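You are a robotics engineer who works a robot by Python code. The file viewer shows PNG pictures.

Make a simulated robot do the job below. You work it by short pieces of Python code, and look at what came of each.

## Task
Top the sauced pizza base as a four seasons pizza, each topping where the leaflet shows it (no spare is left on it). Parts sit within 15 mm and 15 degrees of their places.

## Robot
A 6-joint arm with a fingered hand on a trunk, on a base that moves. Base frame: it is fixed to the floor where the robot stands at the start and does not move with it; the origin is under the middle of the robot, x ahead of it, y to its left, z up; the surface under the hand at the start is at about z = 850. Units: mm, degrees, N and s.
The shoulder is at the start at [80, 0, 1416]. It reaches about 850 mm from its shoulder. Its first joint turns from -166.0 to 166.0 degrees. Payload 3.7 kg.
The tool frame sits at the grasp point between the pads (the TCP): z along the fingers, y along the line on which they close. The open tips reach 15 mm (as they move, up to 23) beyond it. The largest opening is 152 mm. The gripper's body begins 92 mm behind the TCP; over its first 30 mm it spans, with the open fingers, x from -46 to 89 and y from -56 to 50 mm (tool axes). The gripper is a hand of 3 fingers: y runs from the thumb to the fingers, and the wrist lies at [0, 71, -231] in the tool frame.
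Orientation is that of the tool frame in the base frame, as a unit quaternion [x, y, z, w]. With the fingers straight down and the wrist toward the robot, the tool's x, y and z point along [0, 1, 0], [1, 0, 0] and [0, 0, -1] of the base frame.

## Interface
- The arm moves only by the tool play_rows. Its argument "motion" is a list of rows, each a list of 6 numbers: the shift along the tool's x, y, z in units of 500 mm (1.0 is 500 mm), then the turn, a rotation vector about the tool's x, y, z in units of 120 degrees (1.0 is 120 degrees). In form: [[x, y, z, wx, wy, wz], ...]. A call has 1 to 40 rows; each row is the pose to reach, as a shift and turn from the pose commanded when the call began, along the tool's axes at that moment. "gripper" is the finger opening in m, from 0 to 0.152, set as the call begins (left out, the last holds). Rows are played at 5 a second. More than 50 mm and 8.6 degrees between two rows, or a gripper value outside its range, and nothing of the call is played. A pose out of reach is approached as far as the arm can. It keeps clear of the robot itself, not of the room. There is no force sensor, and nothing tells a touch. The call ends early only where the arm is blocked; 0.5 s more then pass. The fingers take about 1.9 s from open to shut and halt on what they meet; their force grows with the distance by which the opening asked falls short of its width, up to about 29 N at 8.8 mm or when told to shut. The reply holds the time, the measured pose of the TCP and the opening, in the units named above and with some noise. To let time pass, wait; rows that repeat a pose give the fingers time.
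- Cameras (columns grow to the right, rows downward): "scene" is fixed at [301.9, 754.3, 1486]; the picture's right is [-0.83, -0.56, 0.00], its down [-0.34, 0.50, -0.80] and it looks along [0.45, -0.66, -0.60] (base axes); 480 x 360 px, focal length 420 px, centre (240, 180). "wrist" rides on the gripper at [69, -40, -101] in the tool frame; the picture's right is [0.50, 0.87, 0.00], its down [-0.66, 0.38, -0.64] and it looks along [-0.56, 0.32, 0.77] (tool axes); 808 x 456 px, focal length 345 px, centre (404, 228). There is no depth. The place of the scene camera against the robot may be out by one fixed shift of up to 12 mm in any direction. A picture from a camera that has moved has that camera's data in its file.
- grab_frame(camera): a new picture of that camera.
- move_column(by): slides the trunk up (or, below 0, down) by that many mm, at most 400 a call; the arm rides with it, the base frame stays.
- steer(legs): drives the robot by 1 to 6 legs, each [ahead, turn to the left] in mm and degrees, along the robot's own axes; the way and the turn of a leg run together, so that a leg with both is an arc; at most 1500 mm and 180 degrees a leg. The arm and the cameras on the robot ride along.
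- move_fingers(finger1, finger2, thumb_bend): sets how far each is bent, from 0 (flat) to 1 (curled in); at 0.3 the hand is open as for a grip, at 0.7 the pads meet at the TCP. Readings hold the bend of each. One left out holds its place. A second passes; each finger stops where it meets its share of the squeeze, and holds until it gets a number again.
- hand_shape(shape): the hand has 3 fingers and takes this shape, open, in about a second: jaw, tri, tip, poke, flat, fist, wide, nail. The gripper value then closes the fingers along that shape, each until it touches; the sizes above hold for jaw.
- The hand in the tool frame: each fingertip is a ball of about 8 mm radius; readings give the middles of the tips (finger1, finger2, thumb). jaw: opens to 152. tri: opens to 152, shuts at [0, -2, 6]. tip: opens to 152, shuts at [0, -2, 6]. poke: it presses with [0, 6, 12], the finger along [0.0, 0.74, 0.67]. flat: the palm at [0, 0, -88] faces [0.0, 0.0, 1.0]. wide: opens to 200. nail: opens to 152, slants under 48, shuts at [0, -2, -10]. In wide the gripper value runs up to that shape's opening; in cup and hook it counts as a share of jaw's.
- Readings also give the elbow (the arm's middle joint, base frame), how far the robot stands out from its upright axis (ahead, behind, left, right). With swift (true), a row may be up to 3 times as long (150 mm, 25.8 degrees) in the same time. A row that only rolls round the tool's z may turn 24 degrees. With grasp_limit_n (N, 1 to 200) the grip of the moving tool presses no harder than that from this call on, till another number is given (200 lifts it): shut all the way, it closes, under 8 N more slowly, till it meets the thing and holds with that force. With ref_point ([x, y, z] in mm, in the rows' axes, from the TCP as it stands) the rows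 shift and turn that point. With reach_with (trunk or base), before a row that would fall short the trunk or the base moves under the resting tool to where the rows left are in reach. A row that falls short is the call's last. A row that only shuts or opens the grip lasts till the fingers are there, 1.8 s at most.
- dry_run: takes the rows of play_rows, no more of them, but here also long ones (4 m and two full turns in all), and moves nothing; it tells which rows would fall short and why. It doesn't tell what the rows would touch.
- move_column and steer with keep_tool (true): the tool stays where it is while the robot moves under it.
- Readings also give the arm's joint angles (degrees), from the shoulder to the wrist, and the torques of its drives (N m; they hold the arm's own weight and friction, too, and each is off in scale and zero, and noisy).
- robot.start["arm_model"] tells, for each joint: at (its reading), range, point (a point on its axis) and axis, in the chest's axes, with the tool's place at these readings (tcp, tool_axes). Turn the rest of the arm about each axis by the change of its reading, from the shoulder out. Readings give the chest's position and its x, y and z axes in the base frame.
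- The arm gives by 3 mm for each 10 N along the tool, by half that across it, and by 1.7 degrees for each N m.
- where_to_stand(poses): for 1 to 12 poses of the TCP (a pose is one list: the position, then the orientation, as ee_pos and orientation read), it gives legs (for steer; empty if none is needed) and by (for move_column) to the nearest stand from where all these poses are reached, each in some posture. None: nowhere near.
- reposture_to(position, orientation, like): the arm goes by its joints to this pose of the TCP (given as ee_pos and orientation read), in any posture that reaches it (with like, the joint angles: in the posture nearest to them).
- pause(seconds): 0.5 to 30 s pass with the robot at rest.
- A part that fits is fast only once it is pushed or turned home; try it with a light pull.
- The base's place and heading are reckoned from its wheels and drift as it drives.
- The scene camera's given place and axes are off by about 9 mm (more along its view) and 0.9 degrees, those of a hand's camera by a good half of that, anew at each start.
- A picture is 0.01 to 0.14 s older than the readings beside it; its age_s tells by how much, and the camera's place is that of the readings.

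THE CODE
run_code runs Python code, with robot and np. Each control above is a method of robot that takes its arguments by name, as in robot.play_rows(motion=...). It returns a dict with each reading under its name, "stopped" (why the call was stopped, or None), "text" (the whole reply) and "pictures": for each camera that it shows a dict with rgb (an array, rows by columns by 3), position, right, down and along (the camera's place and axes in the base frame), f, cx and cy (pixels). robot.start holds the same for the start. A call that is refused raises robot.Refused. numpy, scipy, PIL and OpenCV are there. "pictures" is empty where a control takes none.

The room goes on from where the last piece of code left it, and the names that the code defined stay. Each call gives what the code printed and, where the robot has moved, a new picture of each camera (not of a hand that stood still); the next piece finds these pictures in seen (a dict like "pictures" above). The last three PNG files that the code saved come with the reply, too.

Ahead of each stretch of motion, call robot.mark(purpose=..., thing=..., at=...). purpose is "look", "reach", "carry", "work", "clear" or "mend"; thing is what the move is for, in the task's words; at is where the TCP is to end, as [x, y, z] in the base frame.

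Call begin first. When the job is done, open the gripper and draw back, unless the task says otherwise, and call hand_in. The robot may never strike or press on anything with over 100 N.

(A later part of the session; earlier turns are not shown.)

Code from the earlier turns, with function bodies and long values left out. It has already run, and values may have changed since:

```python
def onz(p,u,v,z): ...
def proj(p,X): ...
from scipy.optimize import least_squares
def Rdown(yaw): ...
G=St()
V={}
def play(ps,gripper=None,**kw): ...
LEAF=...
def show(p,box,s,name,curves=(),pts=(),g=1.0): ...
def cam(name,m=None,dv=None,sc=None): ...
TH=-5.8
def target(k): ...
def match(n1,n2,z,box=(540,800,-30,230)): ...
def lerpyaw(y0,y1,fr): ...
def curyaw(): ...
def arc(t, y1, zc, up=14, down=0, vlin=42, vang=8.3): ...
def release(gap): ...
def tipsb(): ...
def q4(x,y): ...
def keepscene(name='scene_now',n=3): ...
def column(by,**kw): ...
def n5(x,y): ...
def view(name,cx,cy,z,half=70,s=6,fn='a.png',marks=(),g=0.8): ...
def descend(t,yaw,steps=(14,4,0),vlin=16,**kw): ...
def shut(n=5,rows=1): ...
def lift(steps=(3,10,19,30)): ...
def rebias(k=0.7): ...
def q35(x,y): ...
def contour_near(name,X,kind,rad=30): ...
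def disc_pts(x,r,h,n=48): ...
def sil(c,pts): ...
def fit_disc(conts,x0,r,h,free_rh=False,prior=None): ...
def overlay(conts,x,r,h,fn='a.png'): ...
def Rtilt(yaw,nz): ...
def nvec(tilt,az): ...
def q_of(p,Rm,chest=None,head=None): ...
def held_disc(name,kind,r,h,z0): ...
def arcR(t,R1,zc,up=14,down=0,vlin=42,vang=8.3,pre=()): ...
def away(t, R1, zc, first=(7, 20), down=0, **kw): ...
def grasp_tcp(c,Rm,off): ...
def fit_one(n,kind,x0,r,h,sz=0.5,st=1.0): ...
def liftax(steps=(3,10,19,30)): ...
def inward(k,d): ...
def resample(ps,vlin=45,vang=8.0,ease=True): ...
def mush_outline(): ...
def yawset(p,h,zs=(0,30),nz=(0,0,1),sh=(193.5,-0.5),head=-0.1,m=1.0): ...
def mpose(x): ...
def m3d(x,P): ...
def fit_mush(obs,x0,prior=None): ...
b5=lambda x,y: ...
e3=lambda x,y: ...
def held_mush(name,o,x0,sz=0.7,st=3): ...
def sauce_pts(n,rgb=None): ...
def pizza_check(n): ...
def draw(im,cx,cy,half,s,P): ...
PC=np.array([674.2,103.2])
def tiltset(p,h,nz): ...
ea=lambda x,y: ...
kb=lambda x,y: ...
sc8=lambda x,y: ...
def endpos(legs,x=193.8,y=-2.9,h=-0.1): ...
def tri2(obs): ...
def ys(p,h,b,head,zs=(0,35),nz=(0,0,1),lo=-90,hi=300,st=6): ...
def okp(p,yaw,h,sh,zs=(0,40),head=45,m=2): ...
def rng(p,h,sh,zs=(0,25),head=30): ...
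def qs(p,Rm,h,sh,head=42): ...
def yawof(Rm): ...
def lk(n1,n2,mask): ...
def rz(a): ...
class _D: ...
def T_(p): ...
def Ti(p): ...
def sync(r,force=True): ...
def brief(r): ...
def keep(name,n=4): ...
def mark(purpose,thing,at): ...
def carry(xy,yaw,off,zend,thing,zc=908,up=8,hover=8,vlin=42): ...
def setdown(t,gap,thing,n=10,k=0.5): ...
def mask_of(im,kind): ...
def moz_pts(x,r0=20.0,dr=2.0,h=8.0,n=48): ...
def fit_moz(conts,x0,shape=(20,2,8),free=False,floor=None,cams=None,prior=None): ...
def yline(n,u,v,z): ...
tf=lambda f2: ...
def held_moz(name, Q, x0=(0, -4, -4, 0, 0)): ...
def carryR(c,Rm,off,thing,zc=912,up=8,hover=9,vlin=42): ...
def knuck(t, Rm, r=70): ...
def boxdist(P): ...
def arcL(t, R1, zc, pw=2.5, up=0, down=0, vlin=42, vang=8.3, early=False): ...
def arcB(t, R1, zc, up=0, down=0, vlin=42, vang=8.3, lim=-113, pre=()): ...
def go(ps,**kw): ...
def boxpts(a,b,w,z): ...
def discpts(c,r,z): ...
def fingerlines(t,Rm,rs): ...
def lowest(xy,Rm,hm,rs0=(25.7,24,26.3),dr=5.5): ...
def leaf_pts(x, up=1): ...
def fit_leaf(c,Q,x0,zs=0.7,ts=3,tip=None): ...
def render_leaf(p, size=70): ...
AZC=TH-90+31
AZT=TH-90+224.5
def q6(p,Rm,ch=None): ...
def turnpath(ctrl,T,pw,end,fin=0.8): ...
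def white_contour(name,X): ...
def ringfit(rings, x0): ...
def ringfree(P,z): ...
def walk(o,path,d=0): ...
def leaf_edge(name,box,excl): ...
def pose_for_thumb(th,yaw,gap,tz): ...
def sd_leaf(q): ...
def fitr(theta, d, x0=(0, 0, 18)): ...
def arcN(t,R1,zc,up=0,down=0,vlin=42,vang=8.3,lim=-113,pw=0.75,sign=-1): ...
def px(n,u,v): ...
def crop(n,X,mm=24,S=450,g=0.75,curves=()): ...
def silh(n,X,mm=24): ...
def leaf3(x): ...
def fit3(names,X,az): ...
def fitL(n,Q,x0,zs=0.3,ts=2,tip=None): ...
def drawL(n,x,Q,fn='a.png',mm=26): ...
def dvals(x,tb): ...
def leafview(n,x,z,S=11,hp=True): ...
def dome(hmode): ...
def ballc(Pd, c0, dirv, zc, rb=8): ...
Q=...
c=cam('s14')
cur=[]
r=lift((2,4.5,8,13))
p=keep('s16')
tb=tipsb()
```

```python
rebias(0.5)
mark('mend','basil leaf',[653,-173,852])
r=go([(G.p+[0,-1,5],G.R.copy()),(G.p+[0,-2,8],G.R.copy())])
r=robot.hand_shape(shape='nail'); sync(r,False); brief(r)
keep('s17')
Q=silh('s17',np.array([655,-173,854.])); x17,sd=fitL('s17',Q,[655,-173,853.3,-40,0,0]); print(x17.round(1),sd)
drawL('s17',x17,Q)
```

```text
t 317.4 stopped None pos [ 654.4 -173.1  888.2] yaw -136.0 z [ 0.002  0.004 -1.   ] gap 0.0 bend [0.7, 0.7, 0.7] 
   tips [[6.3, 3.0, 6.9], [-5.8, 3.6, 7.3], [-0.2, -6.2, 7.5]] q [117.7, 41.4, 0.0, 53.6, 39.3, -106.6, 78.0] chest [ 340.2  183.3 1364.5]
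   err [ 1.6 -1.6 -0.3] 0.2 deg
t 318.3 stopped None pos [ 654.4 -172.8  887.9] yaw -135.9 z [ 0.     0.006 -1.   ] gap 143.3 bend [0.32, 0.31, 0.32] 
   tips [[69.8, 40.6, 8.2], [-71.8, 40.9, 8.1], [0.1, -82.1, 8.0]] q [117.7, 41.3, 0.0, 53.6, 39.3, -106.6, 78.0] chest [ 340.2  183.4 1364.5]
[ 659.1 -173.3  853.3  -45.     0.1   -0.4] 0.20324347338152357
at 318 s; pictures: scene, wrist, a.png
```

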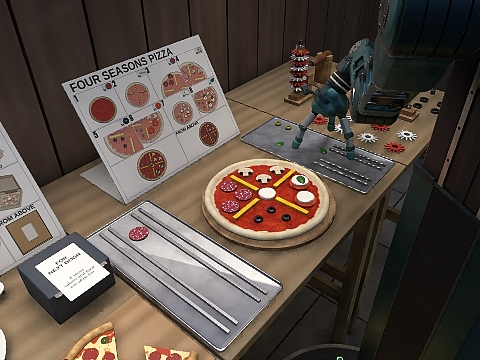

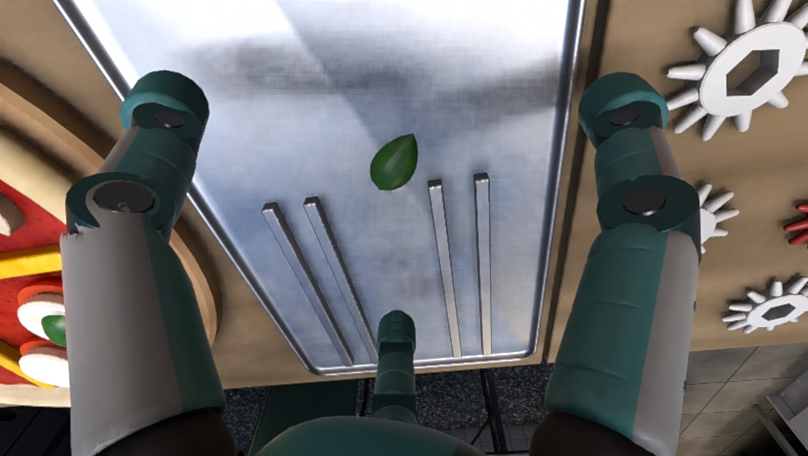

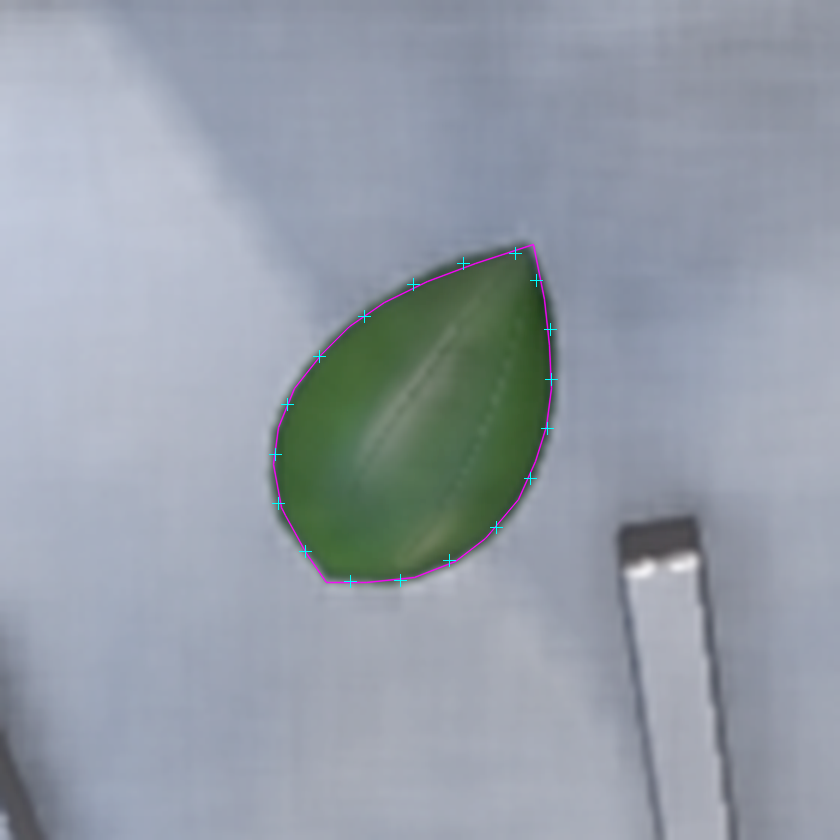

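```python
G.p=G.p+0.7*(V['s17']['tp'][0]*0.5+G.mp*0.5-G.p)
t=np.array([656.1,-173.9,848.0]); p0=G.p.copy()
ps=[(np.r_[(p0+(t-p0)*min(1,(i+1)/5))[:2],z],G.R.copy()) for i,z in enumerate((888,888,888,887.5,887,885,879,869,860,854,850,848))]
r=go(ps,gripper=33,grasp_limit_n=200)
p=keep('s18'); tb=tipsb(); print(tb.round(1), V['s18']['tp'][0].round(1)); print(r['joint torques'])
Q=silh('s18',np.array([658,-173,854.])); x18,sd=fitL('s18',Q,[658,-173,853.3,-45,0,0]); print(x18.round(1),sd,dvals(x18,tb))
show(p,(320,140,470,300),6,'a.png',g=0.55)
```

```text
t 323.3 stopped None pos [ 655.7 -173.5  851.4] yaw -135.9 z [ 0.001  0.002 -1.   ] gap 32.4 bend [0.67, 0.67, 0.52] 
   tips [[20.6, 11.9, -10.0], [-20.8, 12.2, -9.9], [0.0, -24.9, -9.5]] q [117.6, 43.6, 0.0, 41.0, 37.8, -98.3, 71.4] chest [ 339.7  184.5 1364.2]
   err [-0.4  0.4  3.4] 0.2 deg
[[ 661.5 -196.6  861.4]
 [ 632.4 -167.1  861.3]
 [ 673.5 -156.2  860.9]] [ 654.5 -173.9  852.2]
[-0.61, 10.04, -1.06, 3.04, 0.34, 0.29, 0.08]
[ 658.2 -172.8  853.4  -45.3    1.    -0.5] 0.2725008698029655 [([19.2, -14.4], 12.8), ([-22.2, -14.3], 12.7), ([-1.0, 22.6], 13.2)]
at 323 s; pictures: scene, wrist, a.png
```

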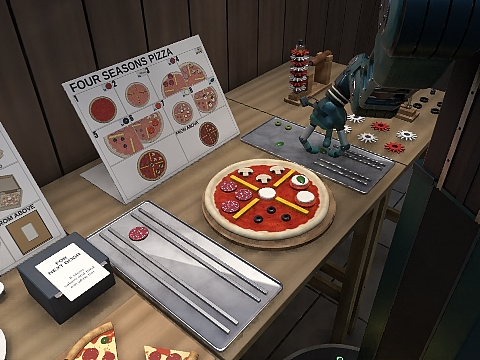

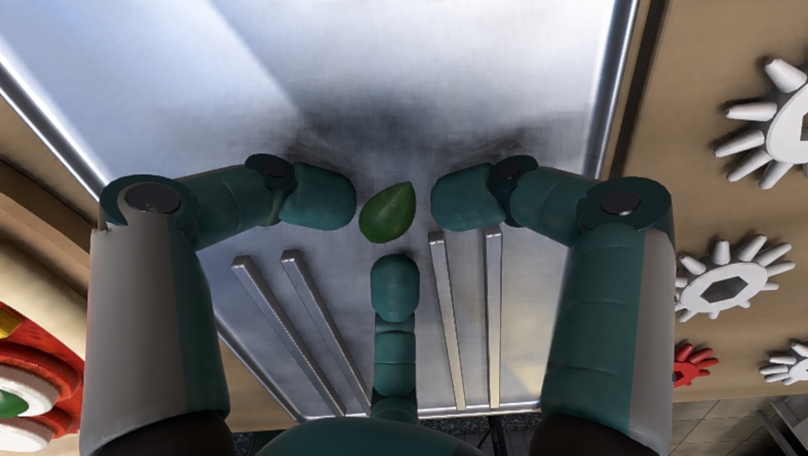

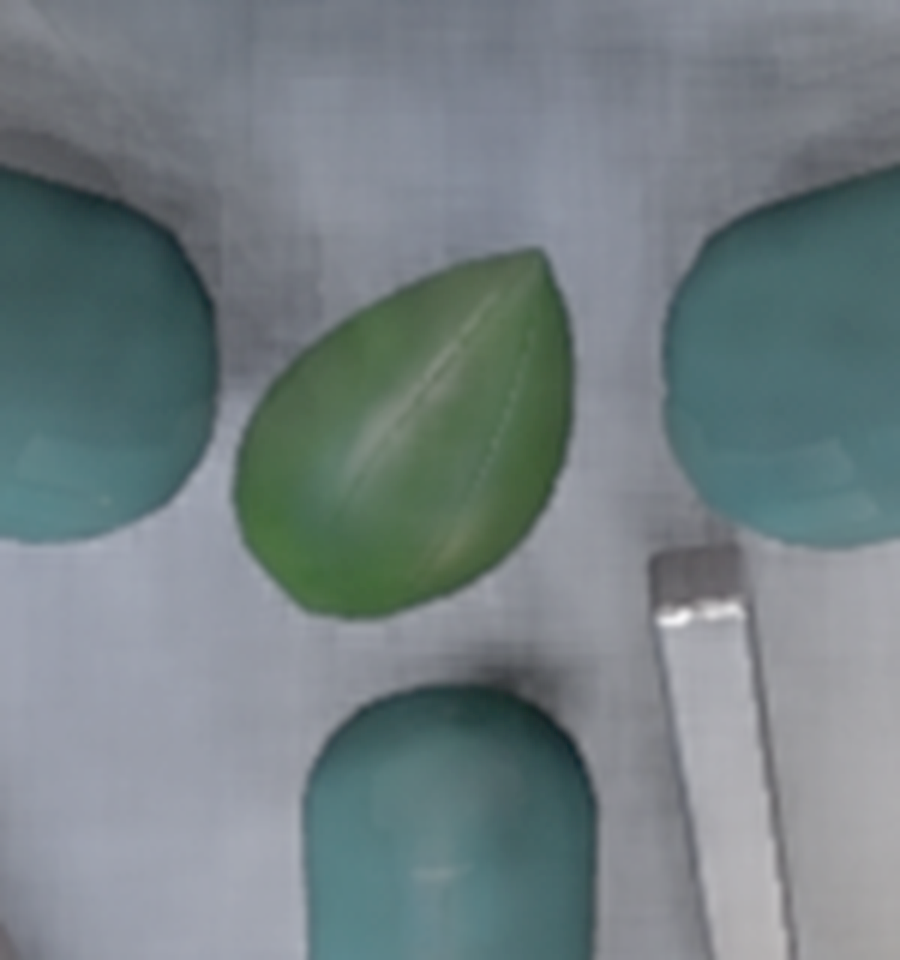

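```python
r=play([(G.p+[0,0,-1.5],G.R.copy())]*3,gripper=0,grasp_limit_n=200)
p=keep('s19'); tb=tipsb(); print(tb.round(1), V['s19']['tp'][0].round(1)); print(r['joint torques'])
show(p,(320,140,470,300),6,'a.png',g=0.55)
```

```text
t 324.4 stopped None pos [ 656.2 -176.7  851.8] yaw -135.9 z [ 0.003 -0.003 -1.   ] gap 17.5 bend [0.72, 0.72, 0.57] 
   tips [[13.2, 6.4, -10.0], [-13.9, 7.9, -9.4], [-0.9, -16.7, -9.8]] q [117.7, 44.1, 0.0, 40.0, 37.8, -97.8, 70.9] chest [ 339.7  184.8 1364.1]
   err [ 0.1 -2.8  5.3] 0.3 deg
[[ 660.7 -190.6  861.9]
 [ 640.8 -172.2  861.1]
 [ 667.5 -164.4  861.6]] [ 655.9 -176.3  852.1]
[-0.61, 6.92, -0.17, 1.27, -0.08, -0.04, 0.35]
at 324 s; pictures: scene, wrist, a.png
```

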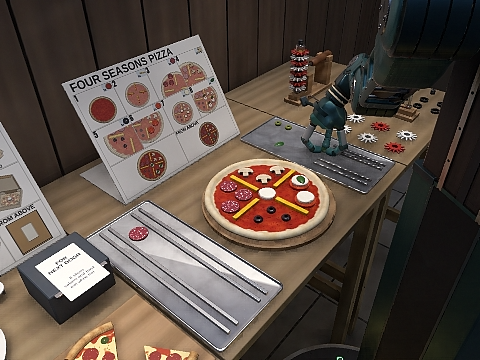

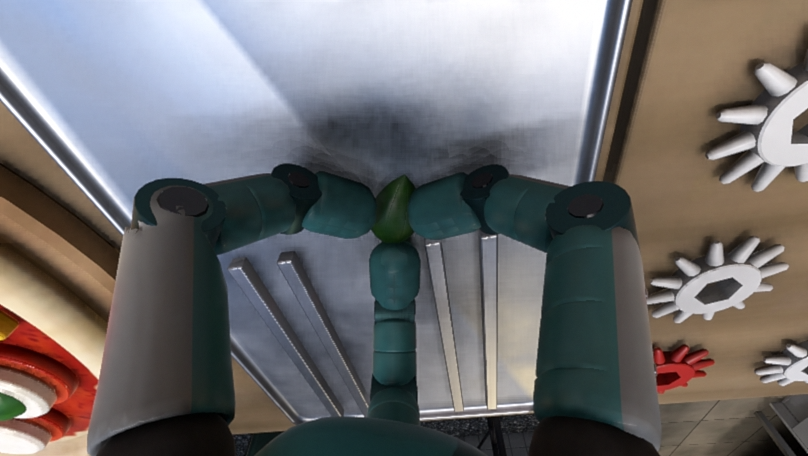

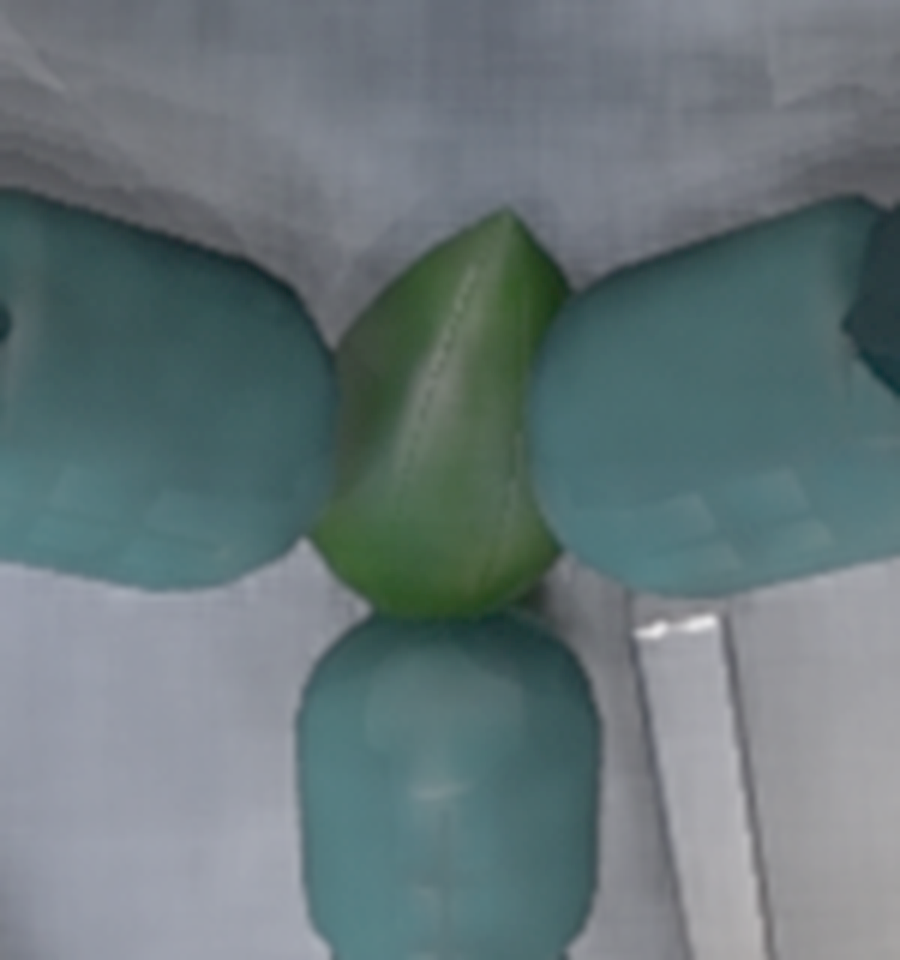

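```python
n='s19'
Q=leaf_edge(n,np.array((362,168,422,250)),lambda P:((P[:,0]<381)&(P[:,1]>196)&(P[:,1]<229))|((P[:,0]>404)&(P[:,1]>187)&(P[:,1]<231)))
tbb=tb+np.r_[(V[n]['tp'][0]-V[n]['tcp'])[:2],0]
for z0 in (852.5,854,856,858):
    x19,sd=fitL(n,Q,[660,-175,z0,-30,0,0],ts=20,tip=np.array([320+509/6,140+208/6])); print(x19.round(1),round(sd,3),dvals(x19,tbb))
x19,sd=fitL(n,Q,[660,-175,854,-30,0,0],zs=5,ts=20,tip=np.array([320+509/6,140+208/6])); print(x19.round(1),round(sd,3),dvals(x19,tbb))
drawL(n,x19,Q)
n='s18'; Q=leaf_edge(n,np.array((352,172,424,250)),lambda P:np.zeros(len(P),bool))
xx,sd=fitL(n,Q,[658,-173,854,-45,0,0],zs=5,ts=20,tip=np.array([320+543/6,140+247/6])); print(xx.round(1),round(sd,3)); drawL(n,xx,Q,'b.png')
```

```text
[ 659.  -177.7  852.5  -28.2    5.    -8.2] 0.319 [([7.2, -10.3], 2.9), ([-19.1, -3.5], 3.8), ([0.8, 16.0], 6.7)]
[ 660.  -178.1  854.   -27.6    3.5   -6.8] 0.304 [([6.0, -10.5], 2.6), ([-20.2, -3.4], 4.6), ([-0.1, 15.9], 6.4)]
[ 661.3 -178.6  856.   -27.2    1.6   -5.7] 0.291 [([4.5, -10.7], 2.3), ([-21.6, -3.4], 5.8), ([-1.4, 15.7], 6.1)]
[ 662.7 -179.2  858.   -26.6   -0.3   -4.6] 0.288 [([3.0, -10.9], 2.0), ([-23.1, -3.4], 7.0), ([-2.7, 15.6], 5.9)]
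[ 662.6 -179.1  857.9  -26.6   -0.2   -4.7] 0.297 [([3.1, -10.9], 2.0), ([-23.0, -3.4], 6.9), ([-2.6, 15.6], 5.9)]
[ 660.  -173.5  855.8  -43.6   -1.3    2.1] 0.11
at 324 s; pictures: a.png, b.png
```

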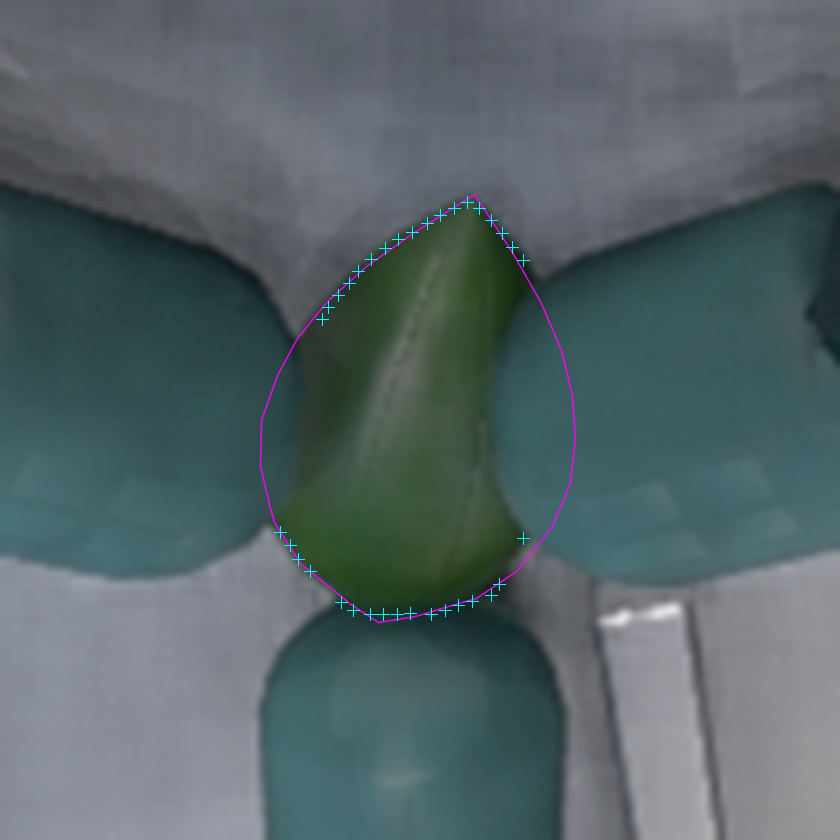

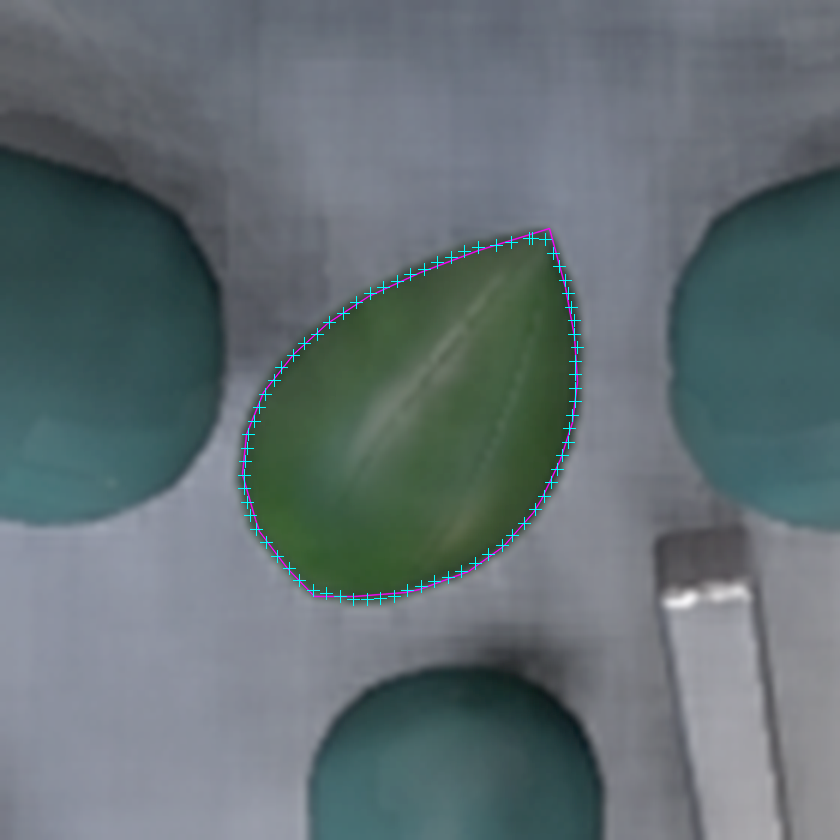

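```python
mark('carry','basil leaf',[673.5,102,882])
t=G.p.copy(); r=play([(t+[0,0,dz],G.R.copy()) for dz in (4,7,11,16,22)],grasp_limit_n=8)
p=keep('s20'); tb=tipsb(); print(tb.round(1), V['s20']['tp'][0].round(1))
show(p,(320,140,470,300),6,'a.png',g=0.55)
```

```text
t 325.8 stopped None pos [ 656.5 -173.3  868. ] yaw -135.9 z [ 0.002  0.006 -1.   ] gap 13.6 bend [0.75, 0.72, 0.56] 
   tips [[7.5, 3.4, -9.2], [-13.9, 7.9, -9.4], [-0.5, -19.0, -9.2]] q [117.6, 42.5, 0.0, 46.9, 38.4, -102.1, 74.5] chest [ 341.1  183.8 1365.4]
   err [ 0.4  0.6 -0.5] 0.4 deg
[[ 659.2 -181.1  877.2]
 [ 641.1 -168.9  877.4]
 [ 669.7 -159.7  877.3]] [ 656.  -173.1  867.8]
at 326 s; pictures: scene, wrist, a.png
```

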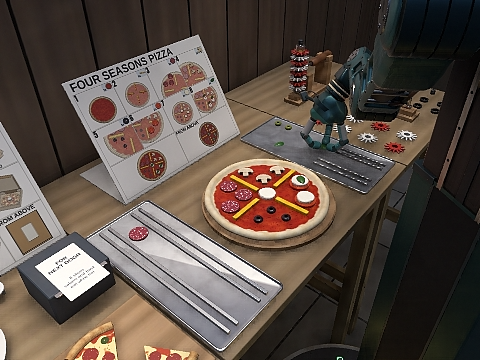

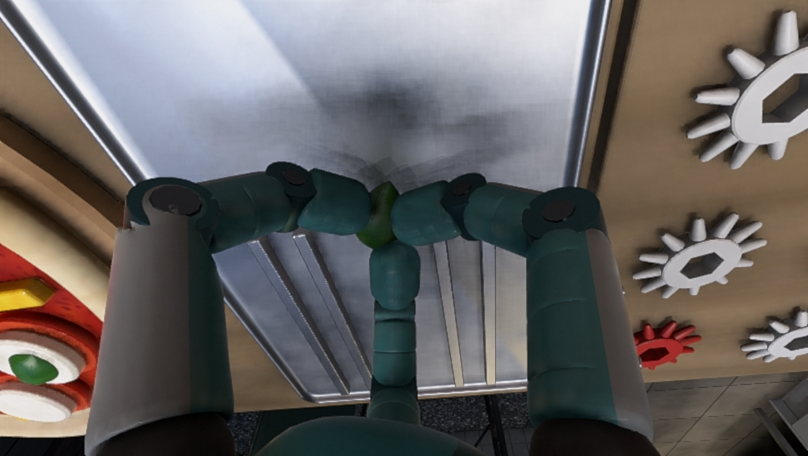

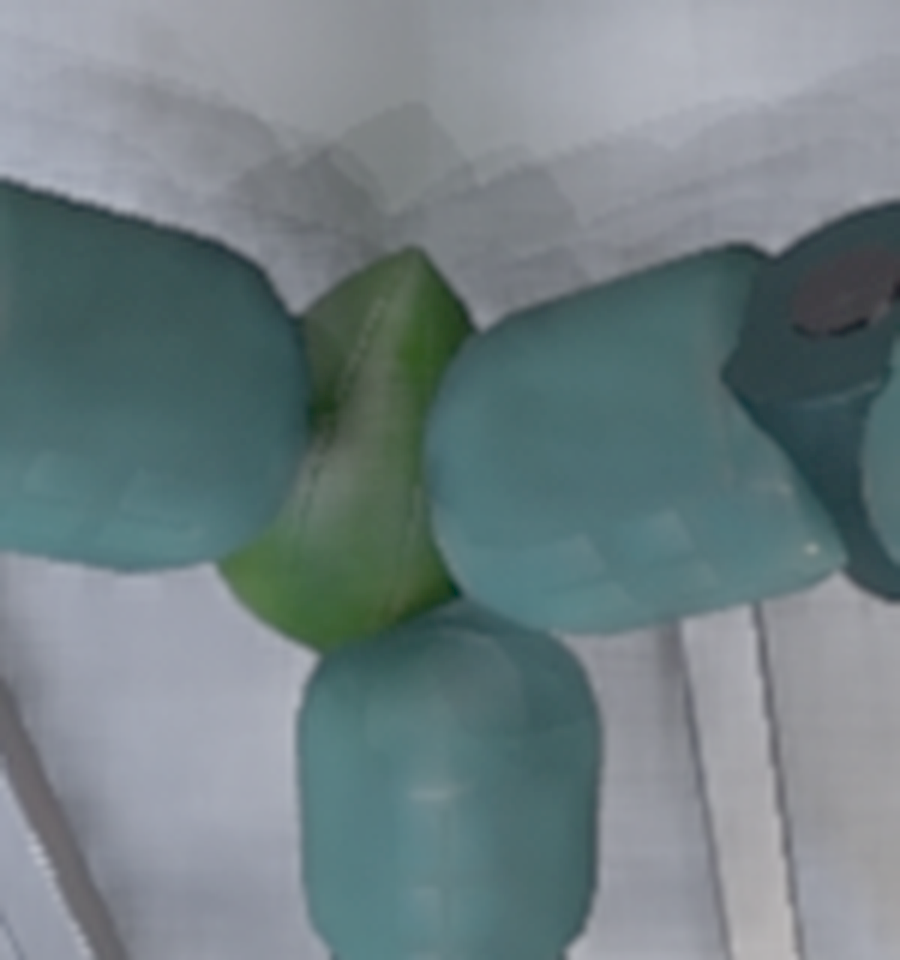

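```python
n='s20'
Q=leaf_edge(n,np.array((350,175,410,255)),lambda P:((P[:,0]<376)&(P[:,1]>193)&(P[:,1]<233))|((P[:,0]>386)&(P[:,1]>194))|((P[:,0]>374)&(P[:,1]>238)))
tbb=tb+np.r_[(V[n]['tp'][0]-V[n]['tcp'])[:2],0]
for z0 in (868,869.5,871,873):
    x20,sd=fitL(n,Q,[660,-172,z0,-27,0,0],ts=10,tip=np.array([320+416/6,140+245/6])); print(x20.round(1),round(sd,3),dvals(x20,tbb))
x20,sd=fitL(n,Q,[660,-172,870,-27,0,0],zs=0.7,ts=8,tip=np.array([320+416/6,140+245/6])); print(x20.round(1),round(sd,3),dvals(x20,tbb))
drawL(n,x20,Q)
tp,tR=V[n]['tp']; lt=tR.T@(x20[:3]-tp); print('leaf in tool',lt.round(1),'az-yaw',x20[3]-yawof(tR))
print('targets',{k:target(k).round(1) for k in LEAF})
print(AZT,AZC)
for yw in (-165,-175,-185): print(yw,[q_of(np.array([673.5,102,z]),Rdown(yw)) for z in (882,910)])
```

```text
[ 658.6 -167.9  868.   -30.1    3.     3.3] 0.249 [([6.6, -11.3], 3.6), ([-15.2, -9.8], 4.6), ([5.0, 12.5], 4.1)]
[ 659.6 -168.4  869.5  -29.6    1.9    3.1] 0.232 [([5.5, -11.4], 3.2), ([-16.3, -9.7], 5.3), ([4.1, 12.4], 3.8)]
[ 660.6 -168.8  871.   -29.3    0.8    2.2] 0.218 [([4.3, -11.5], 2.9), ([-17.5, -9.7], 6.1), ([3.0, 12.3], 3.4)]
[ 661.9 -169.5  873.   -28.8   -0.6    1.4] 0.205 [([2.8, -11.6], 2.6), ([-19.0, -9.6], 7.3), ([1.7, 12.2], 2.9)]
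[ 660.  -168.5  870.1  -29.5    1.5    2.4] 0.227 [([5.0, -11.4], 3.1), ([-16.8, -9.7], 5.6), ([3.7, 12.3], 3.6)]
leaf in tool [-0.5 -6.1 -2.2] az-yaw 106.35392015351005
targets {'pF': array([746.6,  95.8]), 'pN': array([600.7, 110.7]), 'pL': array([682. , 176.7]), 'pR': array([667.1,  30. ]), 's1': array([766.3, 128.9]), 's2': array([717.3, 137.3]), 's3': array([718.6, 187.5]), 'm1': array([757.5,  60.5]), 'm2': array([707.3,  61.7]), 'm3': array([698. ,  11.6]), 'o1': array([644.1, 188.9]), 'o2': array([636.5, 148.2]), 'o3': array([594.6, 148.2]), 't1': array([629.8,  25.8]), 't2': array([589.4,  74.9]), 'c': array([674.2, 103.2])}
128.7 -64.8
-165 [[89.0, -2.0, 120.0, 30.0, -90.0, 136.0], [89.0, -0.0, 124.0, 31.0, -96.0, 139.0]]
-175 [[88.0, -4.0, 121.0, 25.0, -85.0, 145.0], [88.0, -2.0, 126.0, 25.0, -91.0, 148.0]]
-185 [[85.0, -5.0, 122.0, 18.0, -82.0, 155.0], [85.0, -3.0, 127.0, 18.0, -88.0, 157.0]]
at 326 s; pictures: a.png
```

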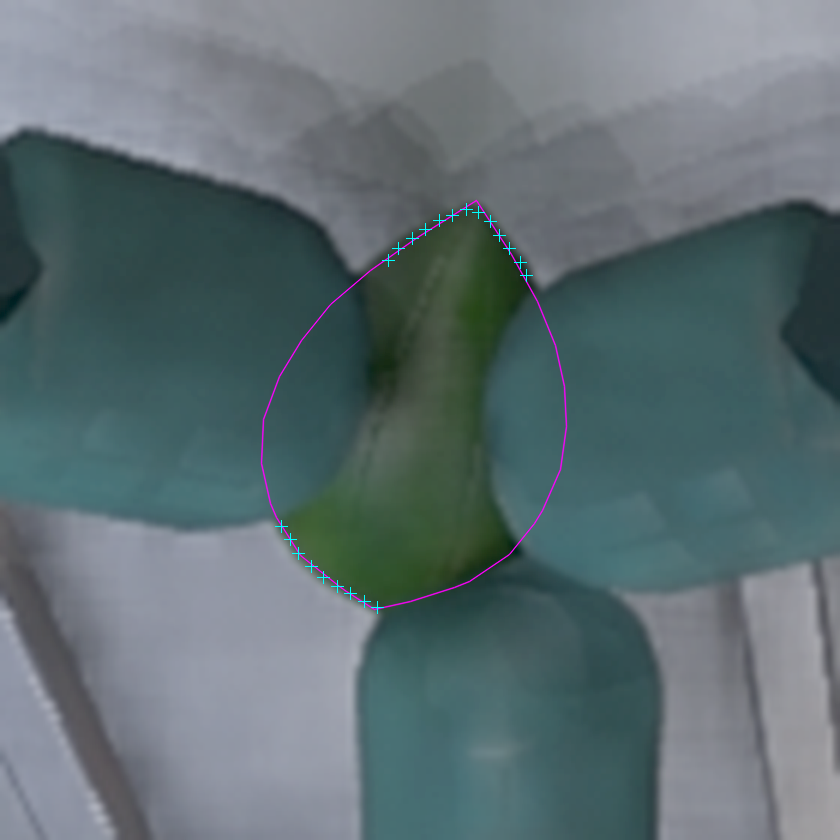

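```python
rebias(0.5)
LT=lt.copy(); DAZ=106.4
R1=Rdown(AZC-DAZ); t=np.array([673.7,102.3,0])-R1@LT; t[2]=895
ps=arcN(t,R1,918,up=0,down=3,vlin=40,vang=8)
for p_ in ps: print(p_[0].round(0),round(yawof(p_[1])),q_of(*p_))
mark('carry','basil leaf',[t[0],t[1],883])
r=go(ps)
p=keep('s21'); tb=tipsb(); print(tb.round(1), V['s21']['tp'][0].round(1))
show(p,(310,110,480,290),5,'a.png',g=0.6)
```

```text
bump 0 rows 10
[ 657. -159.  888.] -138 [117.0, 38.0, 60.0, 40.0, -107.0, 82.0]
[ 658. -127.  903.] -142 [115.0, 31.0, 75.0, 42.0, -110.0, 93.0]
[660. -93. 912.] -146 [113.0, 26.0, 87.0, 43.0, -110.0, 102.0]
[661. -58. 916.] -151 [111.0, 20.0, 97.0, 43.0, -109.0, 110.0]
[663. -22. 918.] -155 [107.0, 15.0, 106.0, 41.0, -107.0, 118.0]
[664.  13. 917.] -160 [103.0, 10.0, 113.0, 39.0, -104.0, 125.0]
[666.  48. 913.] -164 [99.0, 5.0, 119.0, 35.0, -100.0, 132.0]
[667.  83. 906.] -169 [93.0, -0.0, 123.0, 30.0, -95.0, 139.0]
[668.  99. 899.] -171 [90.0, -2.0, 124.0, 28.0, -91.0, 142.0]
[668. 101. 895.] -171 [89.0, -3.0, 123.0, 27.0, -90.0, 142.0]
t 328.2 stopped None pos [666.  101.6 895.1] yaw -171.2 z [-0.003 -0.    -1.   ] gap 13.5 bend [0.75, 0.72, 0.57] 
   tips [[6.7, 4.3, -10.1], [-13.9, 7.9, -9.4], [-0.5, -19.0, -9.2]] q [89.4, -3.2, 0.0, 124.0, 27.6, -90.7, 141.7] chest [ 341.1  183.6 1365.4]
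   err [-1.8  0.7  0.1] 0.2 deg
[[662.8  94.3 905.2]
 [656.1 114.1 904.5]
 [684.7 105.  904.2]] [665.3 101.2 894.8]
at 328 s; pictures: scene, wrist, a.png
```

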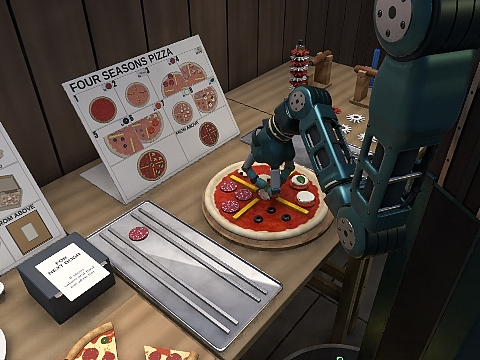

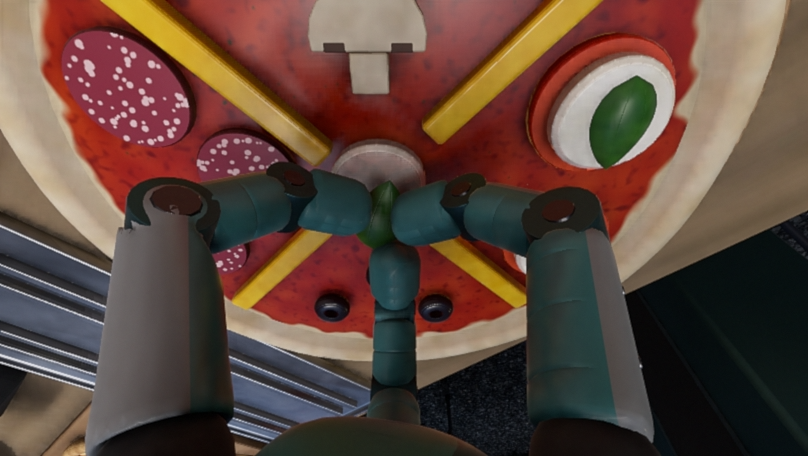

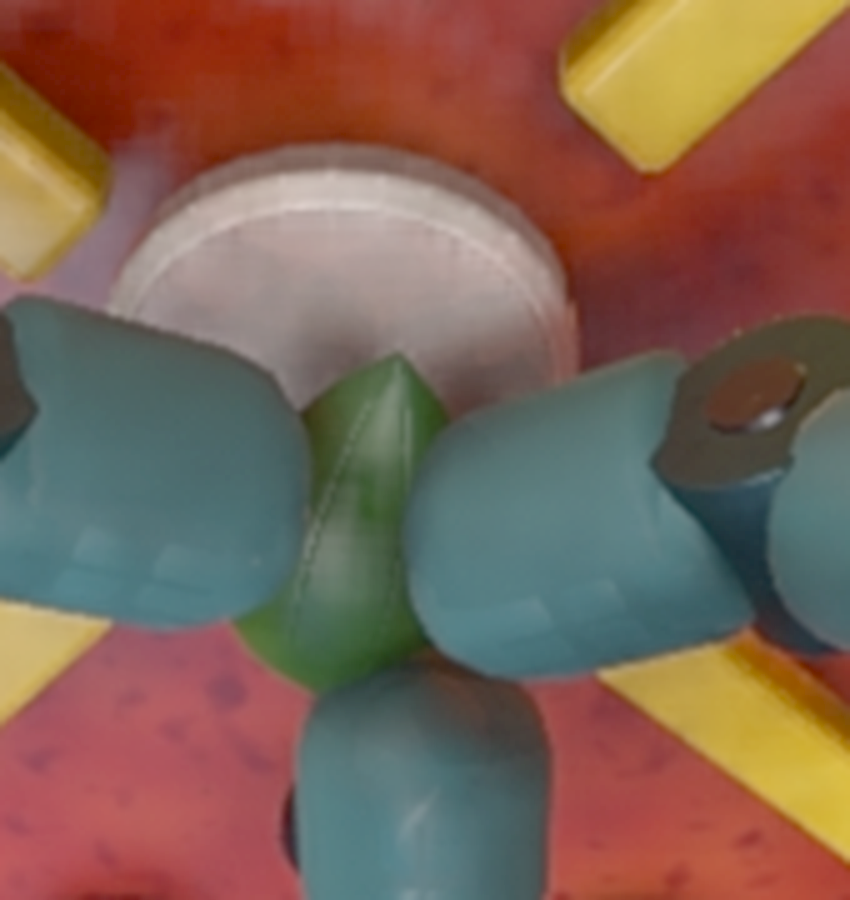

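```python
n='s21'; c=cam(n)
pts=np.array([(140,310),(165,270),(210,233),(270,210),(335,203),(400,212),(460,237),(510,280),(540,330),(548,365)])/5+[310,110]
for z in (880,882,884):
    P=np.array([onz(c,q,z) for q in pts])[:,:2]
    s=least_squares(lambda x:np.hypot(*(P-x[:2]).T)-x[2],[673,102,17]); print(z,s.x.round(1),s.fun.std().round(2))
Q=leaf_edge(n,np.array((580,66,668,176)),lambda P:np.zeros(len(P),bool))
for z0 in (886,888,890):
    xx,sd=fitL(n,Q,[628,24,z0,133,0,0],ts=3); print('t1 leaf',xx.round(1),round(sd,3))
view(n,660,85,882,half=95,s=5,fn='a.png',marks=[(673.5,102,20)])
print(TH,PC)
```

```text
Traceback (most recent call last):
  File "code248", line 4, in <module>
    P=np.array([onz(c,q,z) for q in pts])[:,:2]
                ~~~^^^^^^^
TypeError: onz() missing 1 required positional argument: 'z'
at 328 s; pictures: none, as the robot has not moved
```

```python
for z in (880,882,884):
    P=np.array([onz(c,q[0],q[1],z) for q in pts])[:,:2]
    s=least_squares(lambda x:np.hypot(*(P-x[:2]).T)-x[2],[673,102,17]); print(z,s.x.round(1),s.fun.std().round(2))
Q=leaf_edge(n,np.array((580,66,668,176)),lambda P:np.zeros(len(P),bool))
for z0 in (886,888,890):
    xx,sd=fitL(n,Q,[628,24,z0,133,0,0],ts=3); print('t1 leaf',xx.round(1),round(sd,3))
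view(n,660,85,882,half=95,s=5,fn='a.png',marks=[(673.5,102,20)])
print(TH,PC)
```

```text
880 [673.7 102.5  17.8] 0.08
882 [674.4 101.3  17.5] 0.08
884 [675.1 100.2  17.3] 0.08
t1 leaf [625.2  24.3 886.2 127.9  -4.6   4.5] 0.23
t1 leaf [626.6  24.4 888.1 129.7  -2.8   2.1] 0.177
t1 leaf [628.1  24.6 890.  131.7  -1.    0.2] 0.143
-5.8 [674.2 103.2]
at 328 s; pictures: a.png
```

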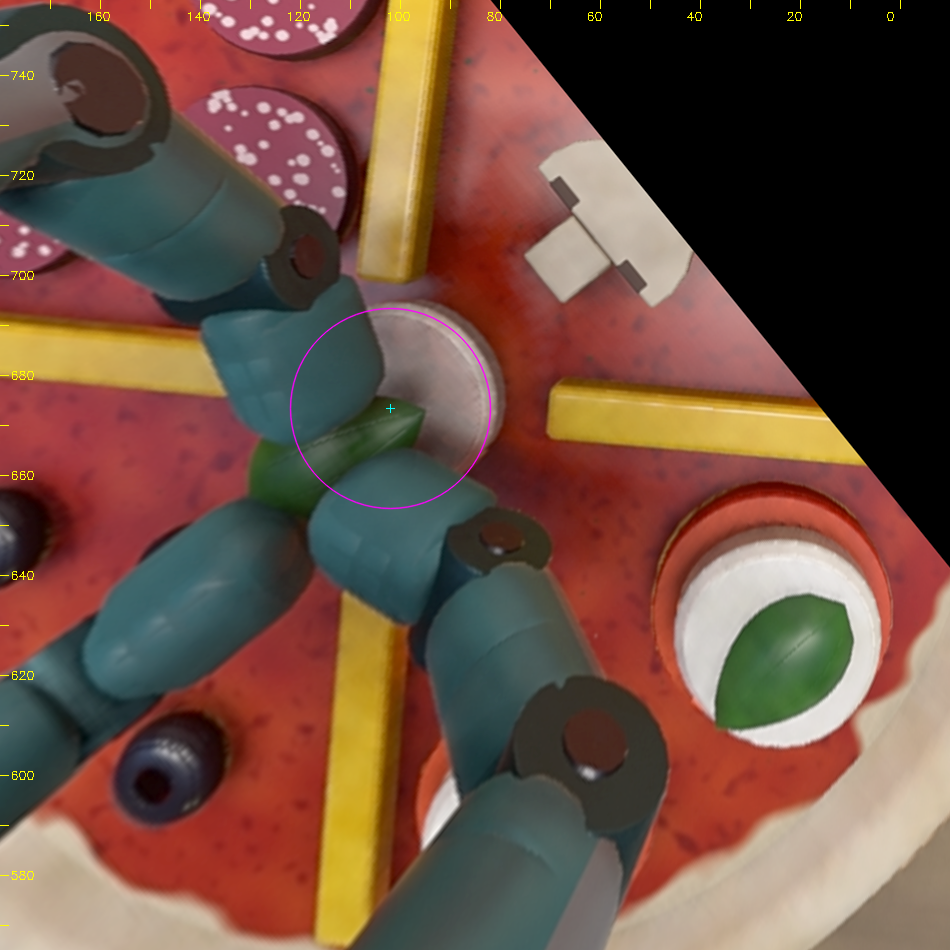

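```python
G.p=G.p+0.6*(V['s21']['tp'][0]*0.5+G.mp*0.5-G.p)
t=np.array([674.2,101.9,0])-G.R@LT; t[2]=883.0
r=go([(np.r_[t[:2],z],G.R.copy()) for z in (890,885.5,883.5,883.0)])
keep('s22'); print(V['s22']['tp'][0].round(1))
mark('clear','basil leaf',[t[0],t[1],900])
r=play([(G.p.copy(),G.R.copy())],gripper=23)
p=keep('s23'); tb=tipsb(); print(tb.round(1), V['s23']['tp'][0].round(1))
show(V['s22'],(310,130,480,290),5,'a.png',g=0.6)
show(p,(310,130,480,290),5,'b.png',g=0.6)
```

```text
t 329.2 stopped None pos [668.6 101.5 884.4] yaw -171.1 z [ 0.  0. -1.] gap 13.5 bend [0.75, 0.72, 0.57] 
   tips [[6.7, 4.3, -10.1], [-13.9, 7.9, -9.4], [-0.5, -19.0, -9.2]] q [89.2, -3.6, 0.0, 121.7, 27.6, -88.2, 140.6] chest [ 341.1  183.7 1365.4]
   err [0.3 1.1 1.4] 0.1 deg
[667.4 101.3 883.8]
t 330.2 stopped None pos [668.5 101.4 884.5] yaw -171.1 z [ 0.  0. -1.] gap 23.0 bend [0.7, 0.7, 0.56] 
   tips [[17.1, 10.5, -10.5], [-17.0, 10.0, -9.4], [0.1, -19.9, -10.5]] q [89.2, -3.6, 0.0, 121.7, 27.6, -88.2, 140.6] chest [ 341.   183.8 1365.4]
   err [0.2 1.  1.5] 0.1 deg
[[660.8  82.9 895. ]
 [656.  116.7 893.9]
 [688.2 104.4 895. ]] [667.3 101.2 883.8]
at 330 s; pictures: scene, wrist, a.png, b.png
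```

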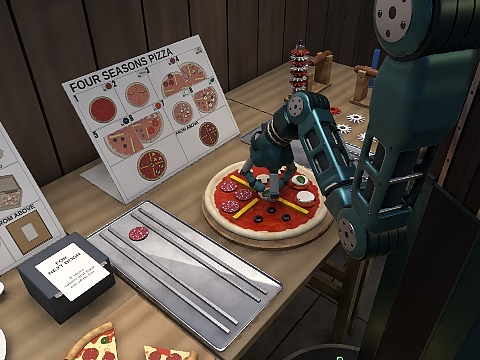

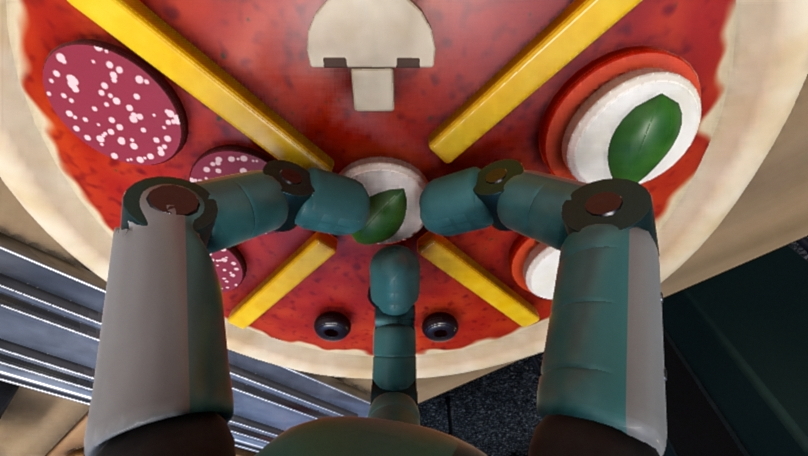

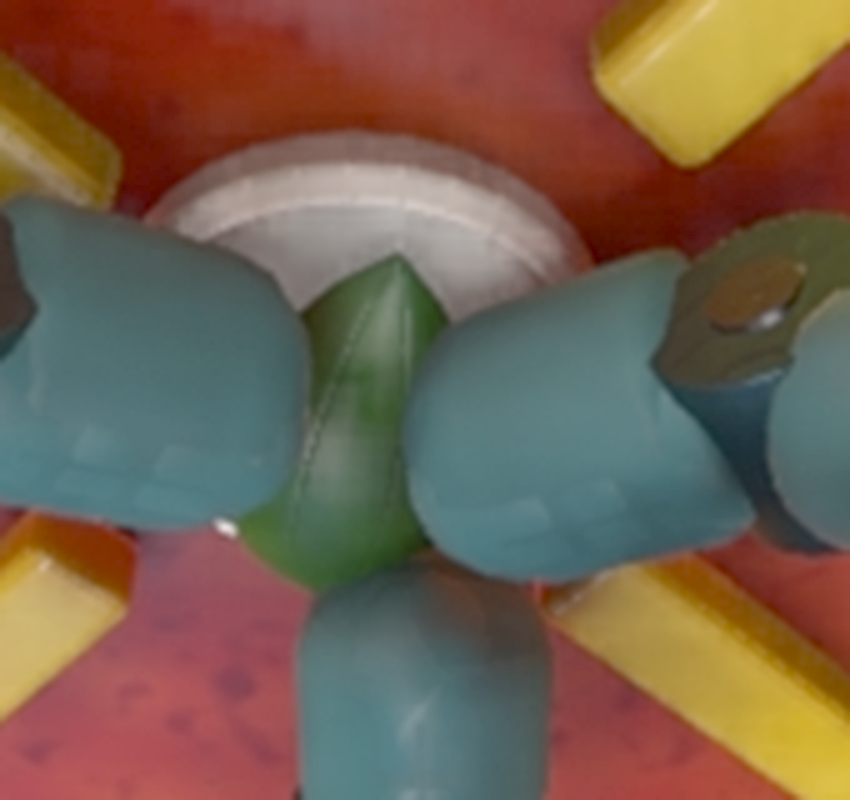

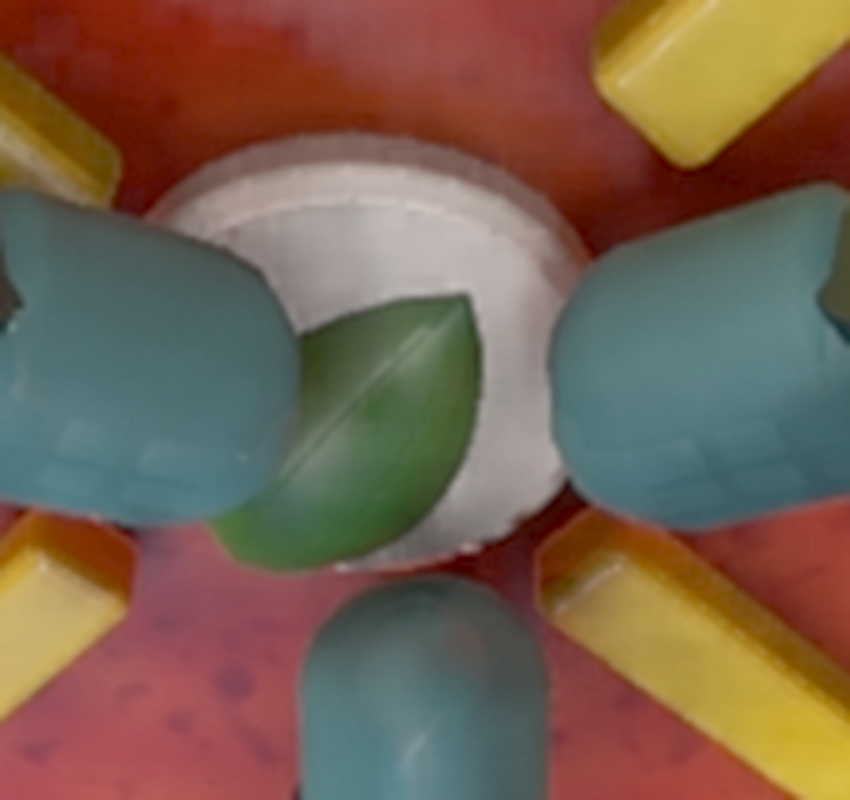

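```python
n='s23'
Q=leaf_edge(n,np.array((345,180,415,252)),lambda P:((P[:,0]<374)&(P[:,1]>196)&(P[:,1]<234)))
tbb=tb+np.r_[(V[n]['tp'][0]-V[n]['tcp'])[:2],0]
for z0 in (882,884,886,888):
    x23,sd=fitL(n,Q,[673,102,z0,-87,0,0],ts=10,tip=np.array([310+469/5,130+294/5])); print(x23.round(1),round(sd,3),dvals(x23,tbb))
x23,sd=fitL(n,Q,[673,102,886,-87,0,0],zs=0.7,ts=8,tip=np.array([310+469/5,130+294/5])); print(x23.round(1),round(sd,3),dvals(x23,tbb))
drawL(n,x23,Q)
```

```text
[671.7 105.4 882.  -87.3   0.4  -2.7] 0.186 [([22.2, -13.1], 13.5), ([-11.8, -16.3], 8.5), ([2.0, 15.3], 6.1)]
[672.5 104.2 884.  -86.6  -1.2  -1.2] 0.155 [([20.7, -14.2], 13.5), ([-13.3, -17.0], 9.6), ([0.9, 14.4], 5.1)]
[673.4 103.  886.  -86.   -2.7   0.2] 0.132 [([19.3, -15.2], 13.5), ([-14.7, -17.6], 10.9), ([-0.2, 13.6], 4.1)]
[674.3 101.7 888.  -85.4  -4.2   1.5] 0.12 [([17.8, -16.2], 13.5), ([-16.2, -18.3], 12.2), ([-1.4, 12.8], 3.2)]
[673.5 102.9 886.1 -86.   -2.8   0.2] 0.133 [([19.2, -15.2], 13.5), ([-14.8, -17.7], 10.9), ([-0.3, 13.6], 4.1)]
at 330 s; pictures: a.png
```

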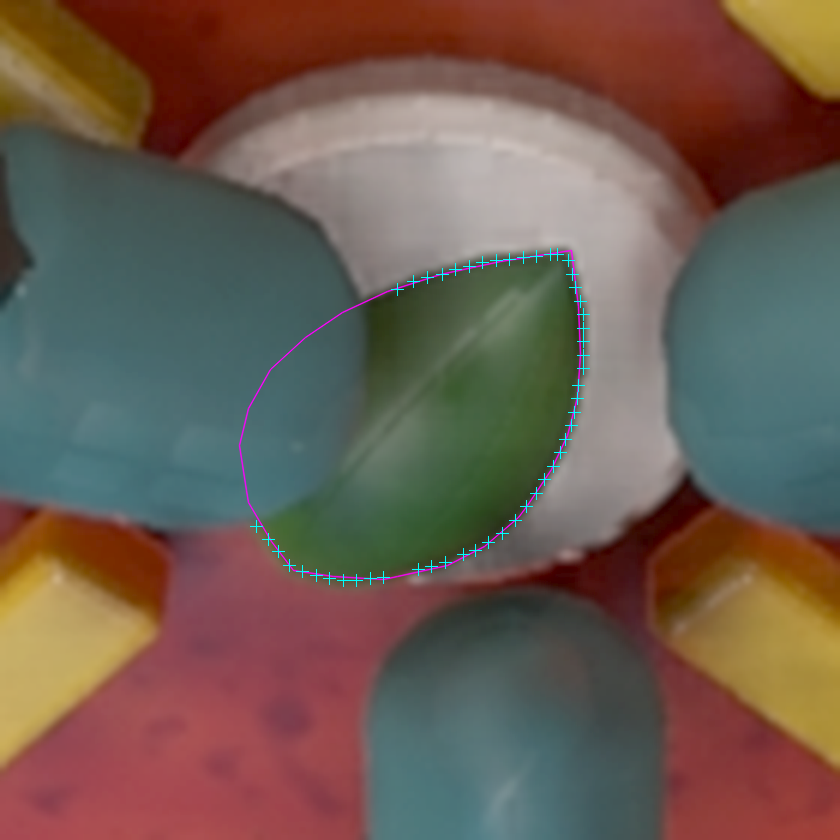

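```python
tp,tR=V['s23']['tp']; LT2=tR.T@(x23[:3]-tp); DAZ2=x23[3]-yawof(tR); print(LT2.round(1),DAZ2)
bias=G.p-(0.7*tp+0.3*G.mp)
y0=yawof(G.R); y1=y0+(AZC-x23[3]); ps=[]
for s in (0.3,0.65,0.92,1.0):
    Rm_=Rdown(y0+(y1-y0)*s); cpos=x23[:3]+(np.array([674.2,101.9,x23[2]+0.3])-x23[:3])*s
    ps.append((cpos-Rm_@LT2+bias,Rm_))
print([p_[0].round(1) for p_ in ps],y1)
mark('mend','basil leaf',ps[-1][0])
r=go(ps)
p=keep('s24'); tb=tipsb(); print(tb.round(1), V['s24']['tp'][0].round(1))
n='s24'
Q=leaf_edge(n,np.array((345,180,415,252)),lambda P:((P[:,0]<374)&(P[:,1]>196)&(P[:,1]<234)))
x24,sd=fitL(n,Q,[673,102,886.3,-65,0,0],zs=0.7,ts=8); print(x24.round(1),round(sd,3),dvals(x24,tb))
drawL(n,x24,Q)
```

```text
[-0.8 -6.3 -2.3] 85.13274185408079
[array([668.4,  99.4, 882.9]), array([669. ,  98.3, 883. ]), array([669.5,  97.5, 883.1]), array([669.7,  97.3, 883.1])] -150.0336660998143
t 331.3 stopped None pos [669.3  96.8 883. ] yaw -149.7 z [ 0.002 -0.005 -1.   ] gap 23.0 bend [0.7, 0.7, 0.56] 
   tips [[17.1, 10.5, -10.5], [-17.0, 10.0, -9.4], [0.1, -19.9, -10.5]] q [92.4, 0.4, 0.0, 117.3, 37.8, -99.5, 121.8] chest [ 341.   183.8 1365.4]
   err [-0.4 -0.5 -0.1] 0.5 deg
[[668.9  76.8 893.6]
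 [652.1 106.4 892.3]
 [686.5 106.8 893.5]] [668.3  97.4 883. ]
[671.3 103.2 886.3 -83.1  -3.4   3.9] 0.142 [([26.0, -5.6], 10.6), ([-5.5, -18.7], 9.3), ([-1.7, 15.6], 5.9)]
at 331 s; pictures: scene, wrist, a.png
```

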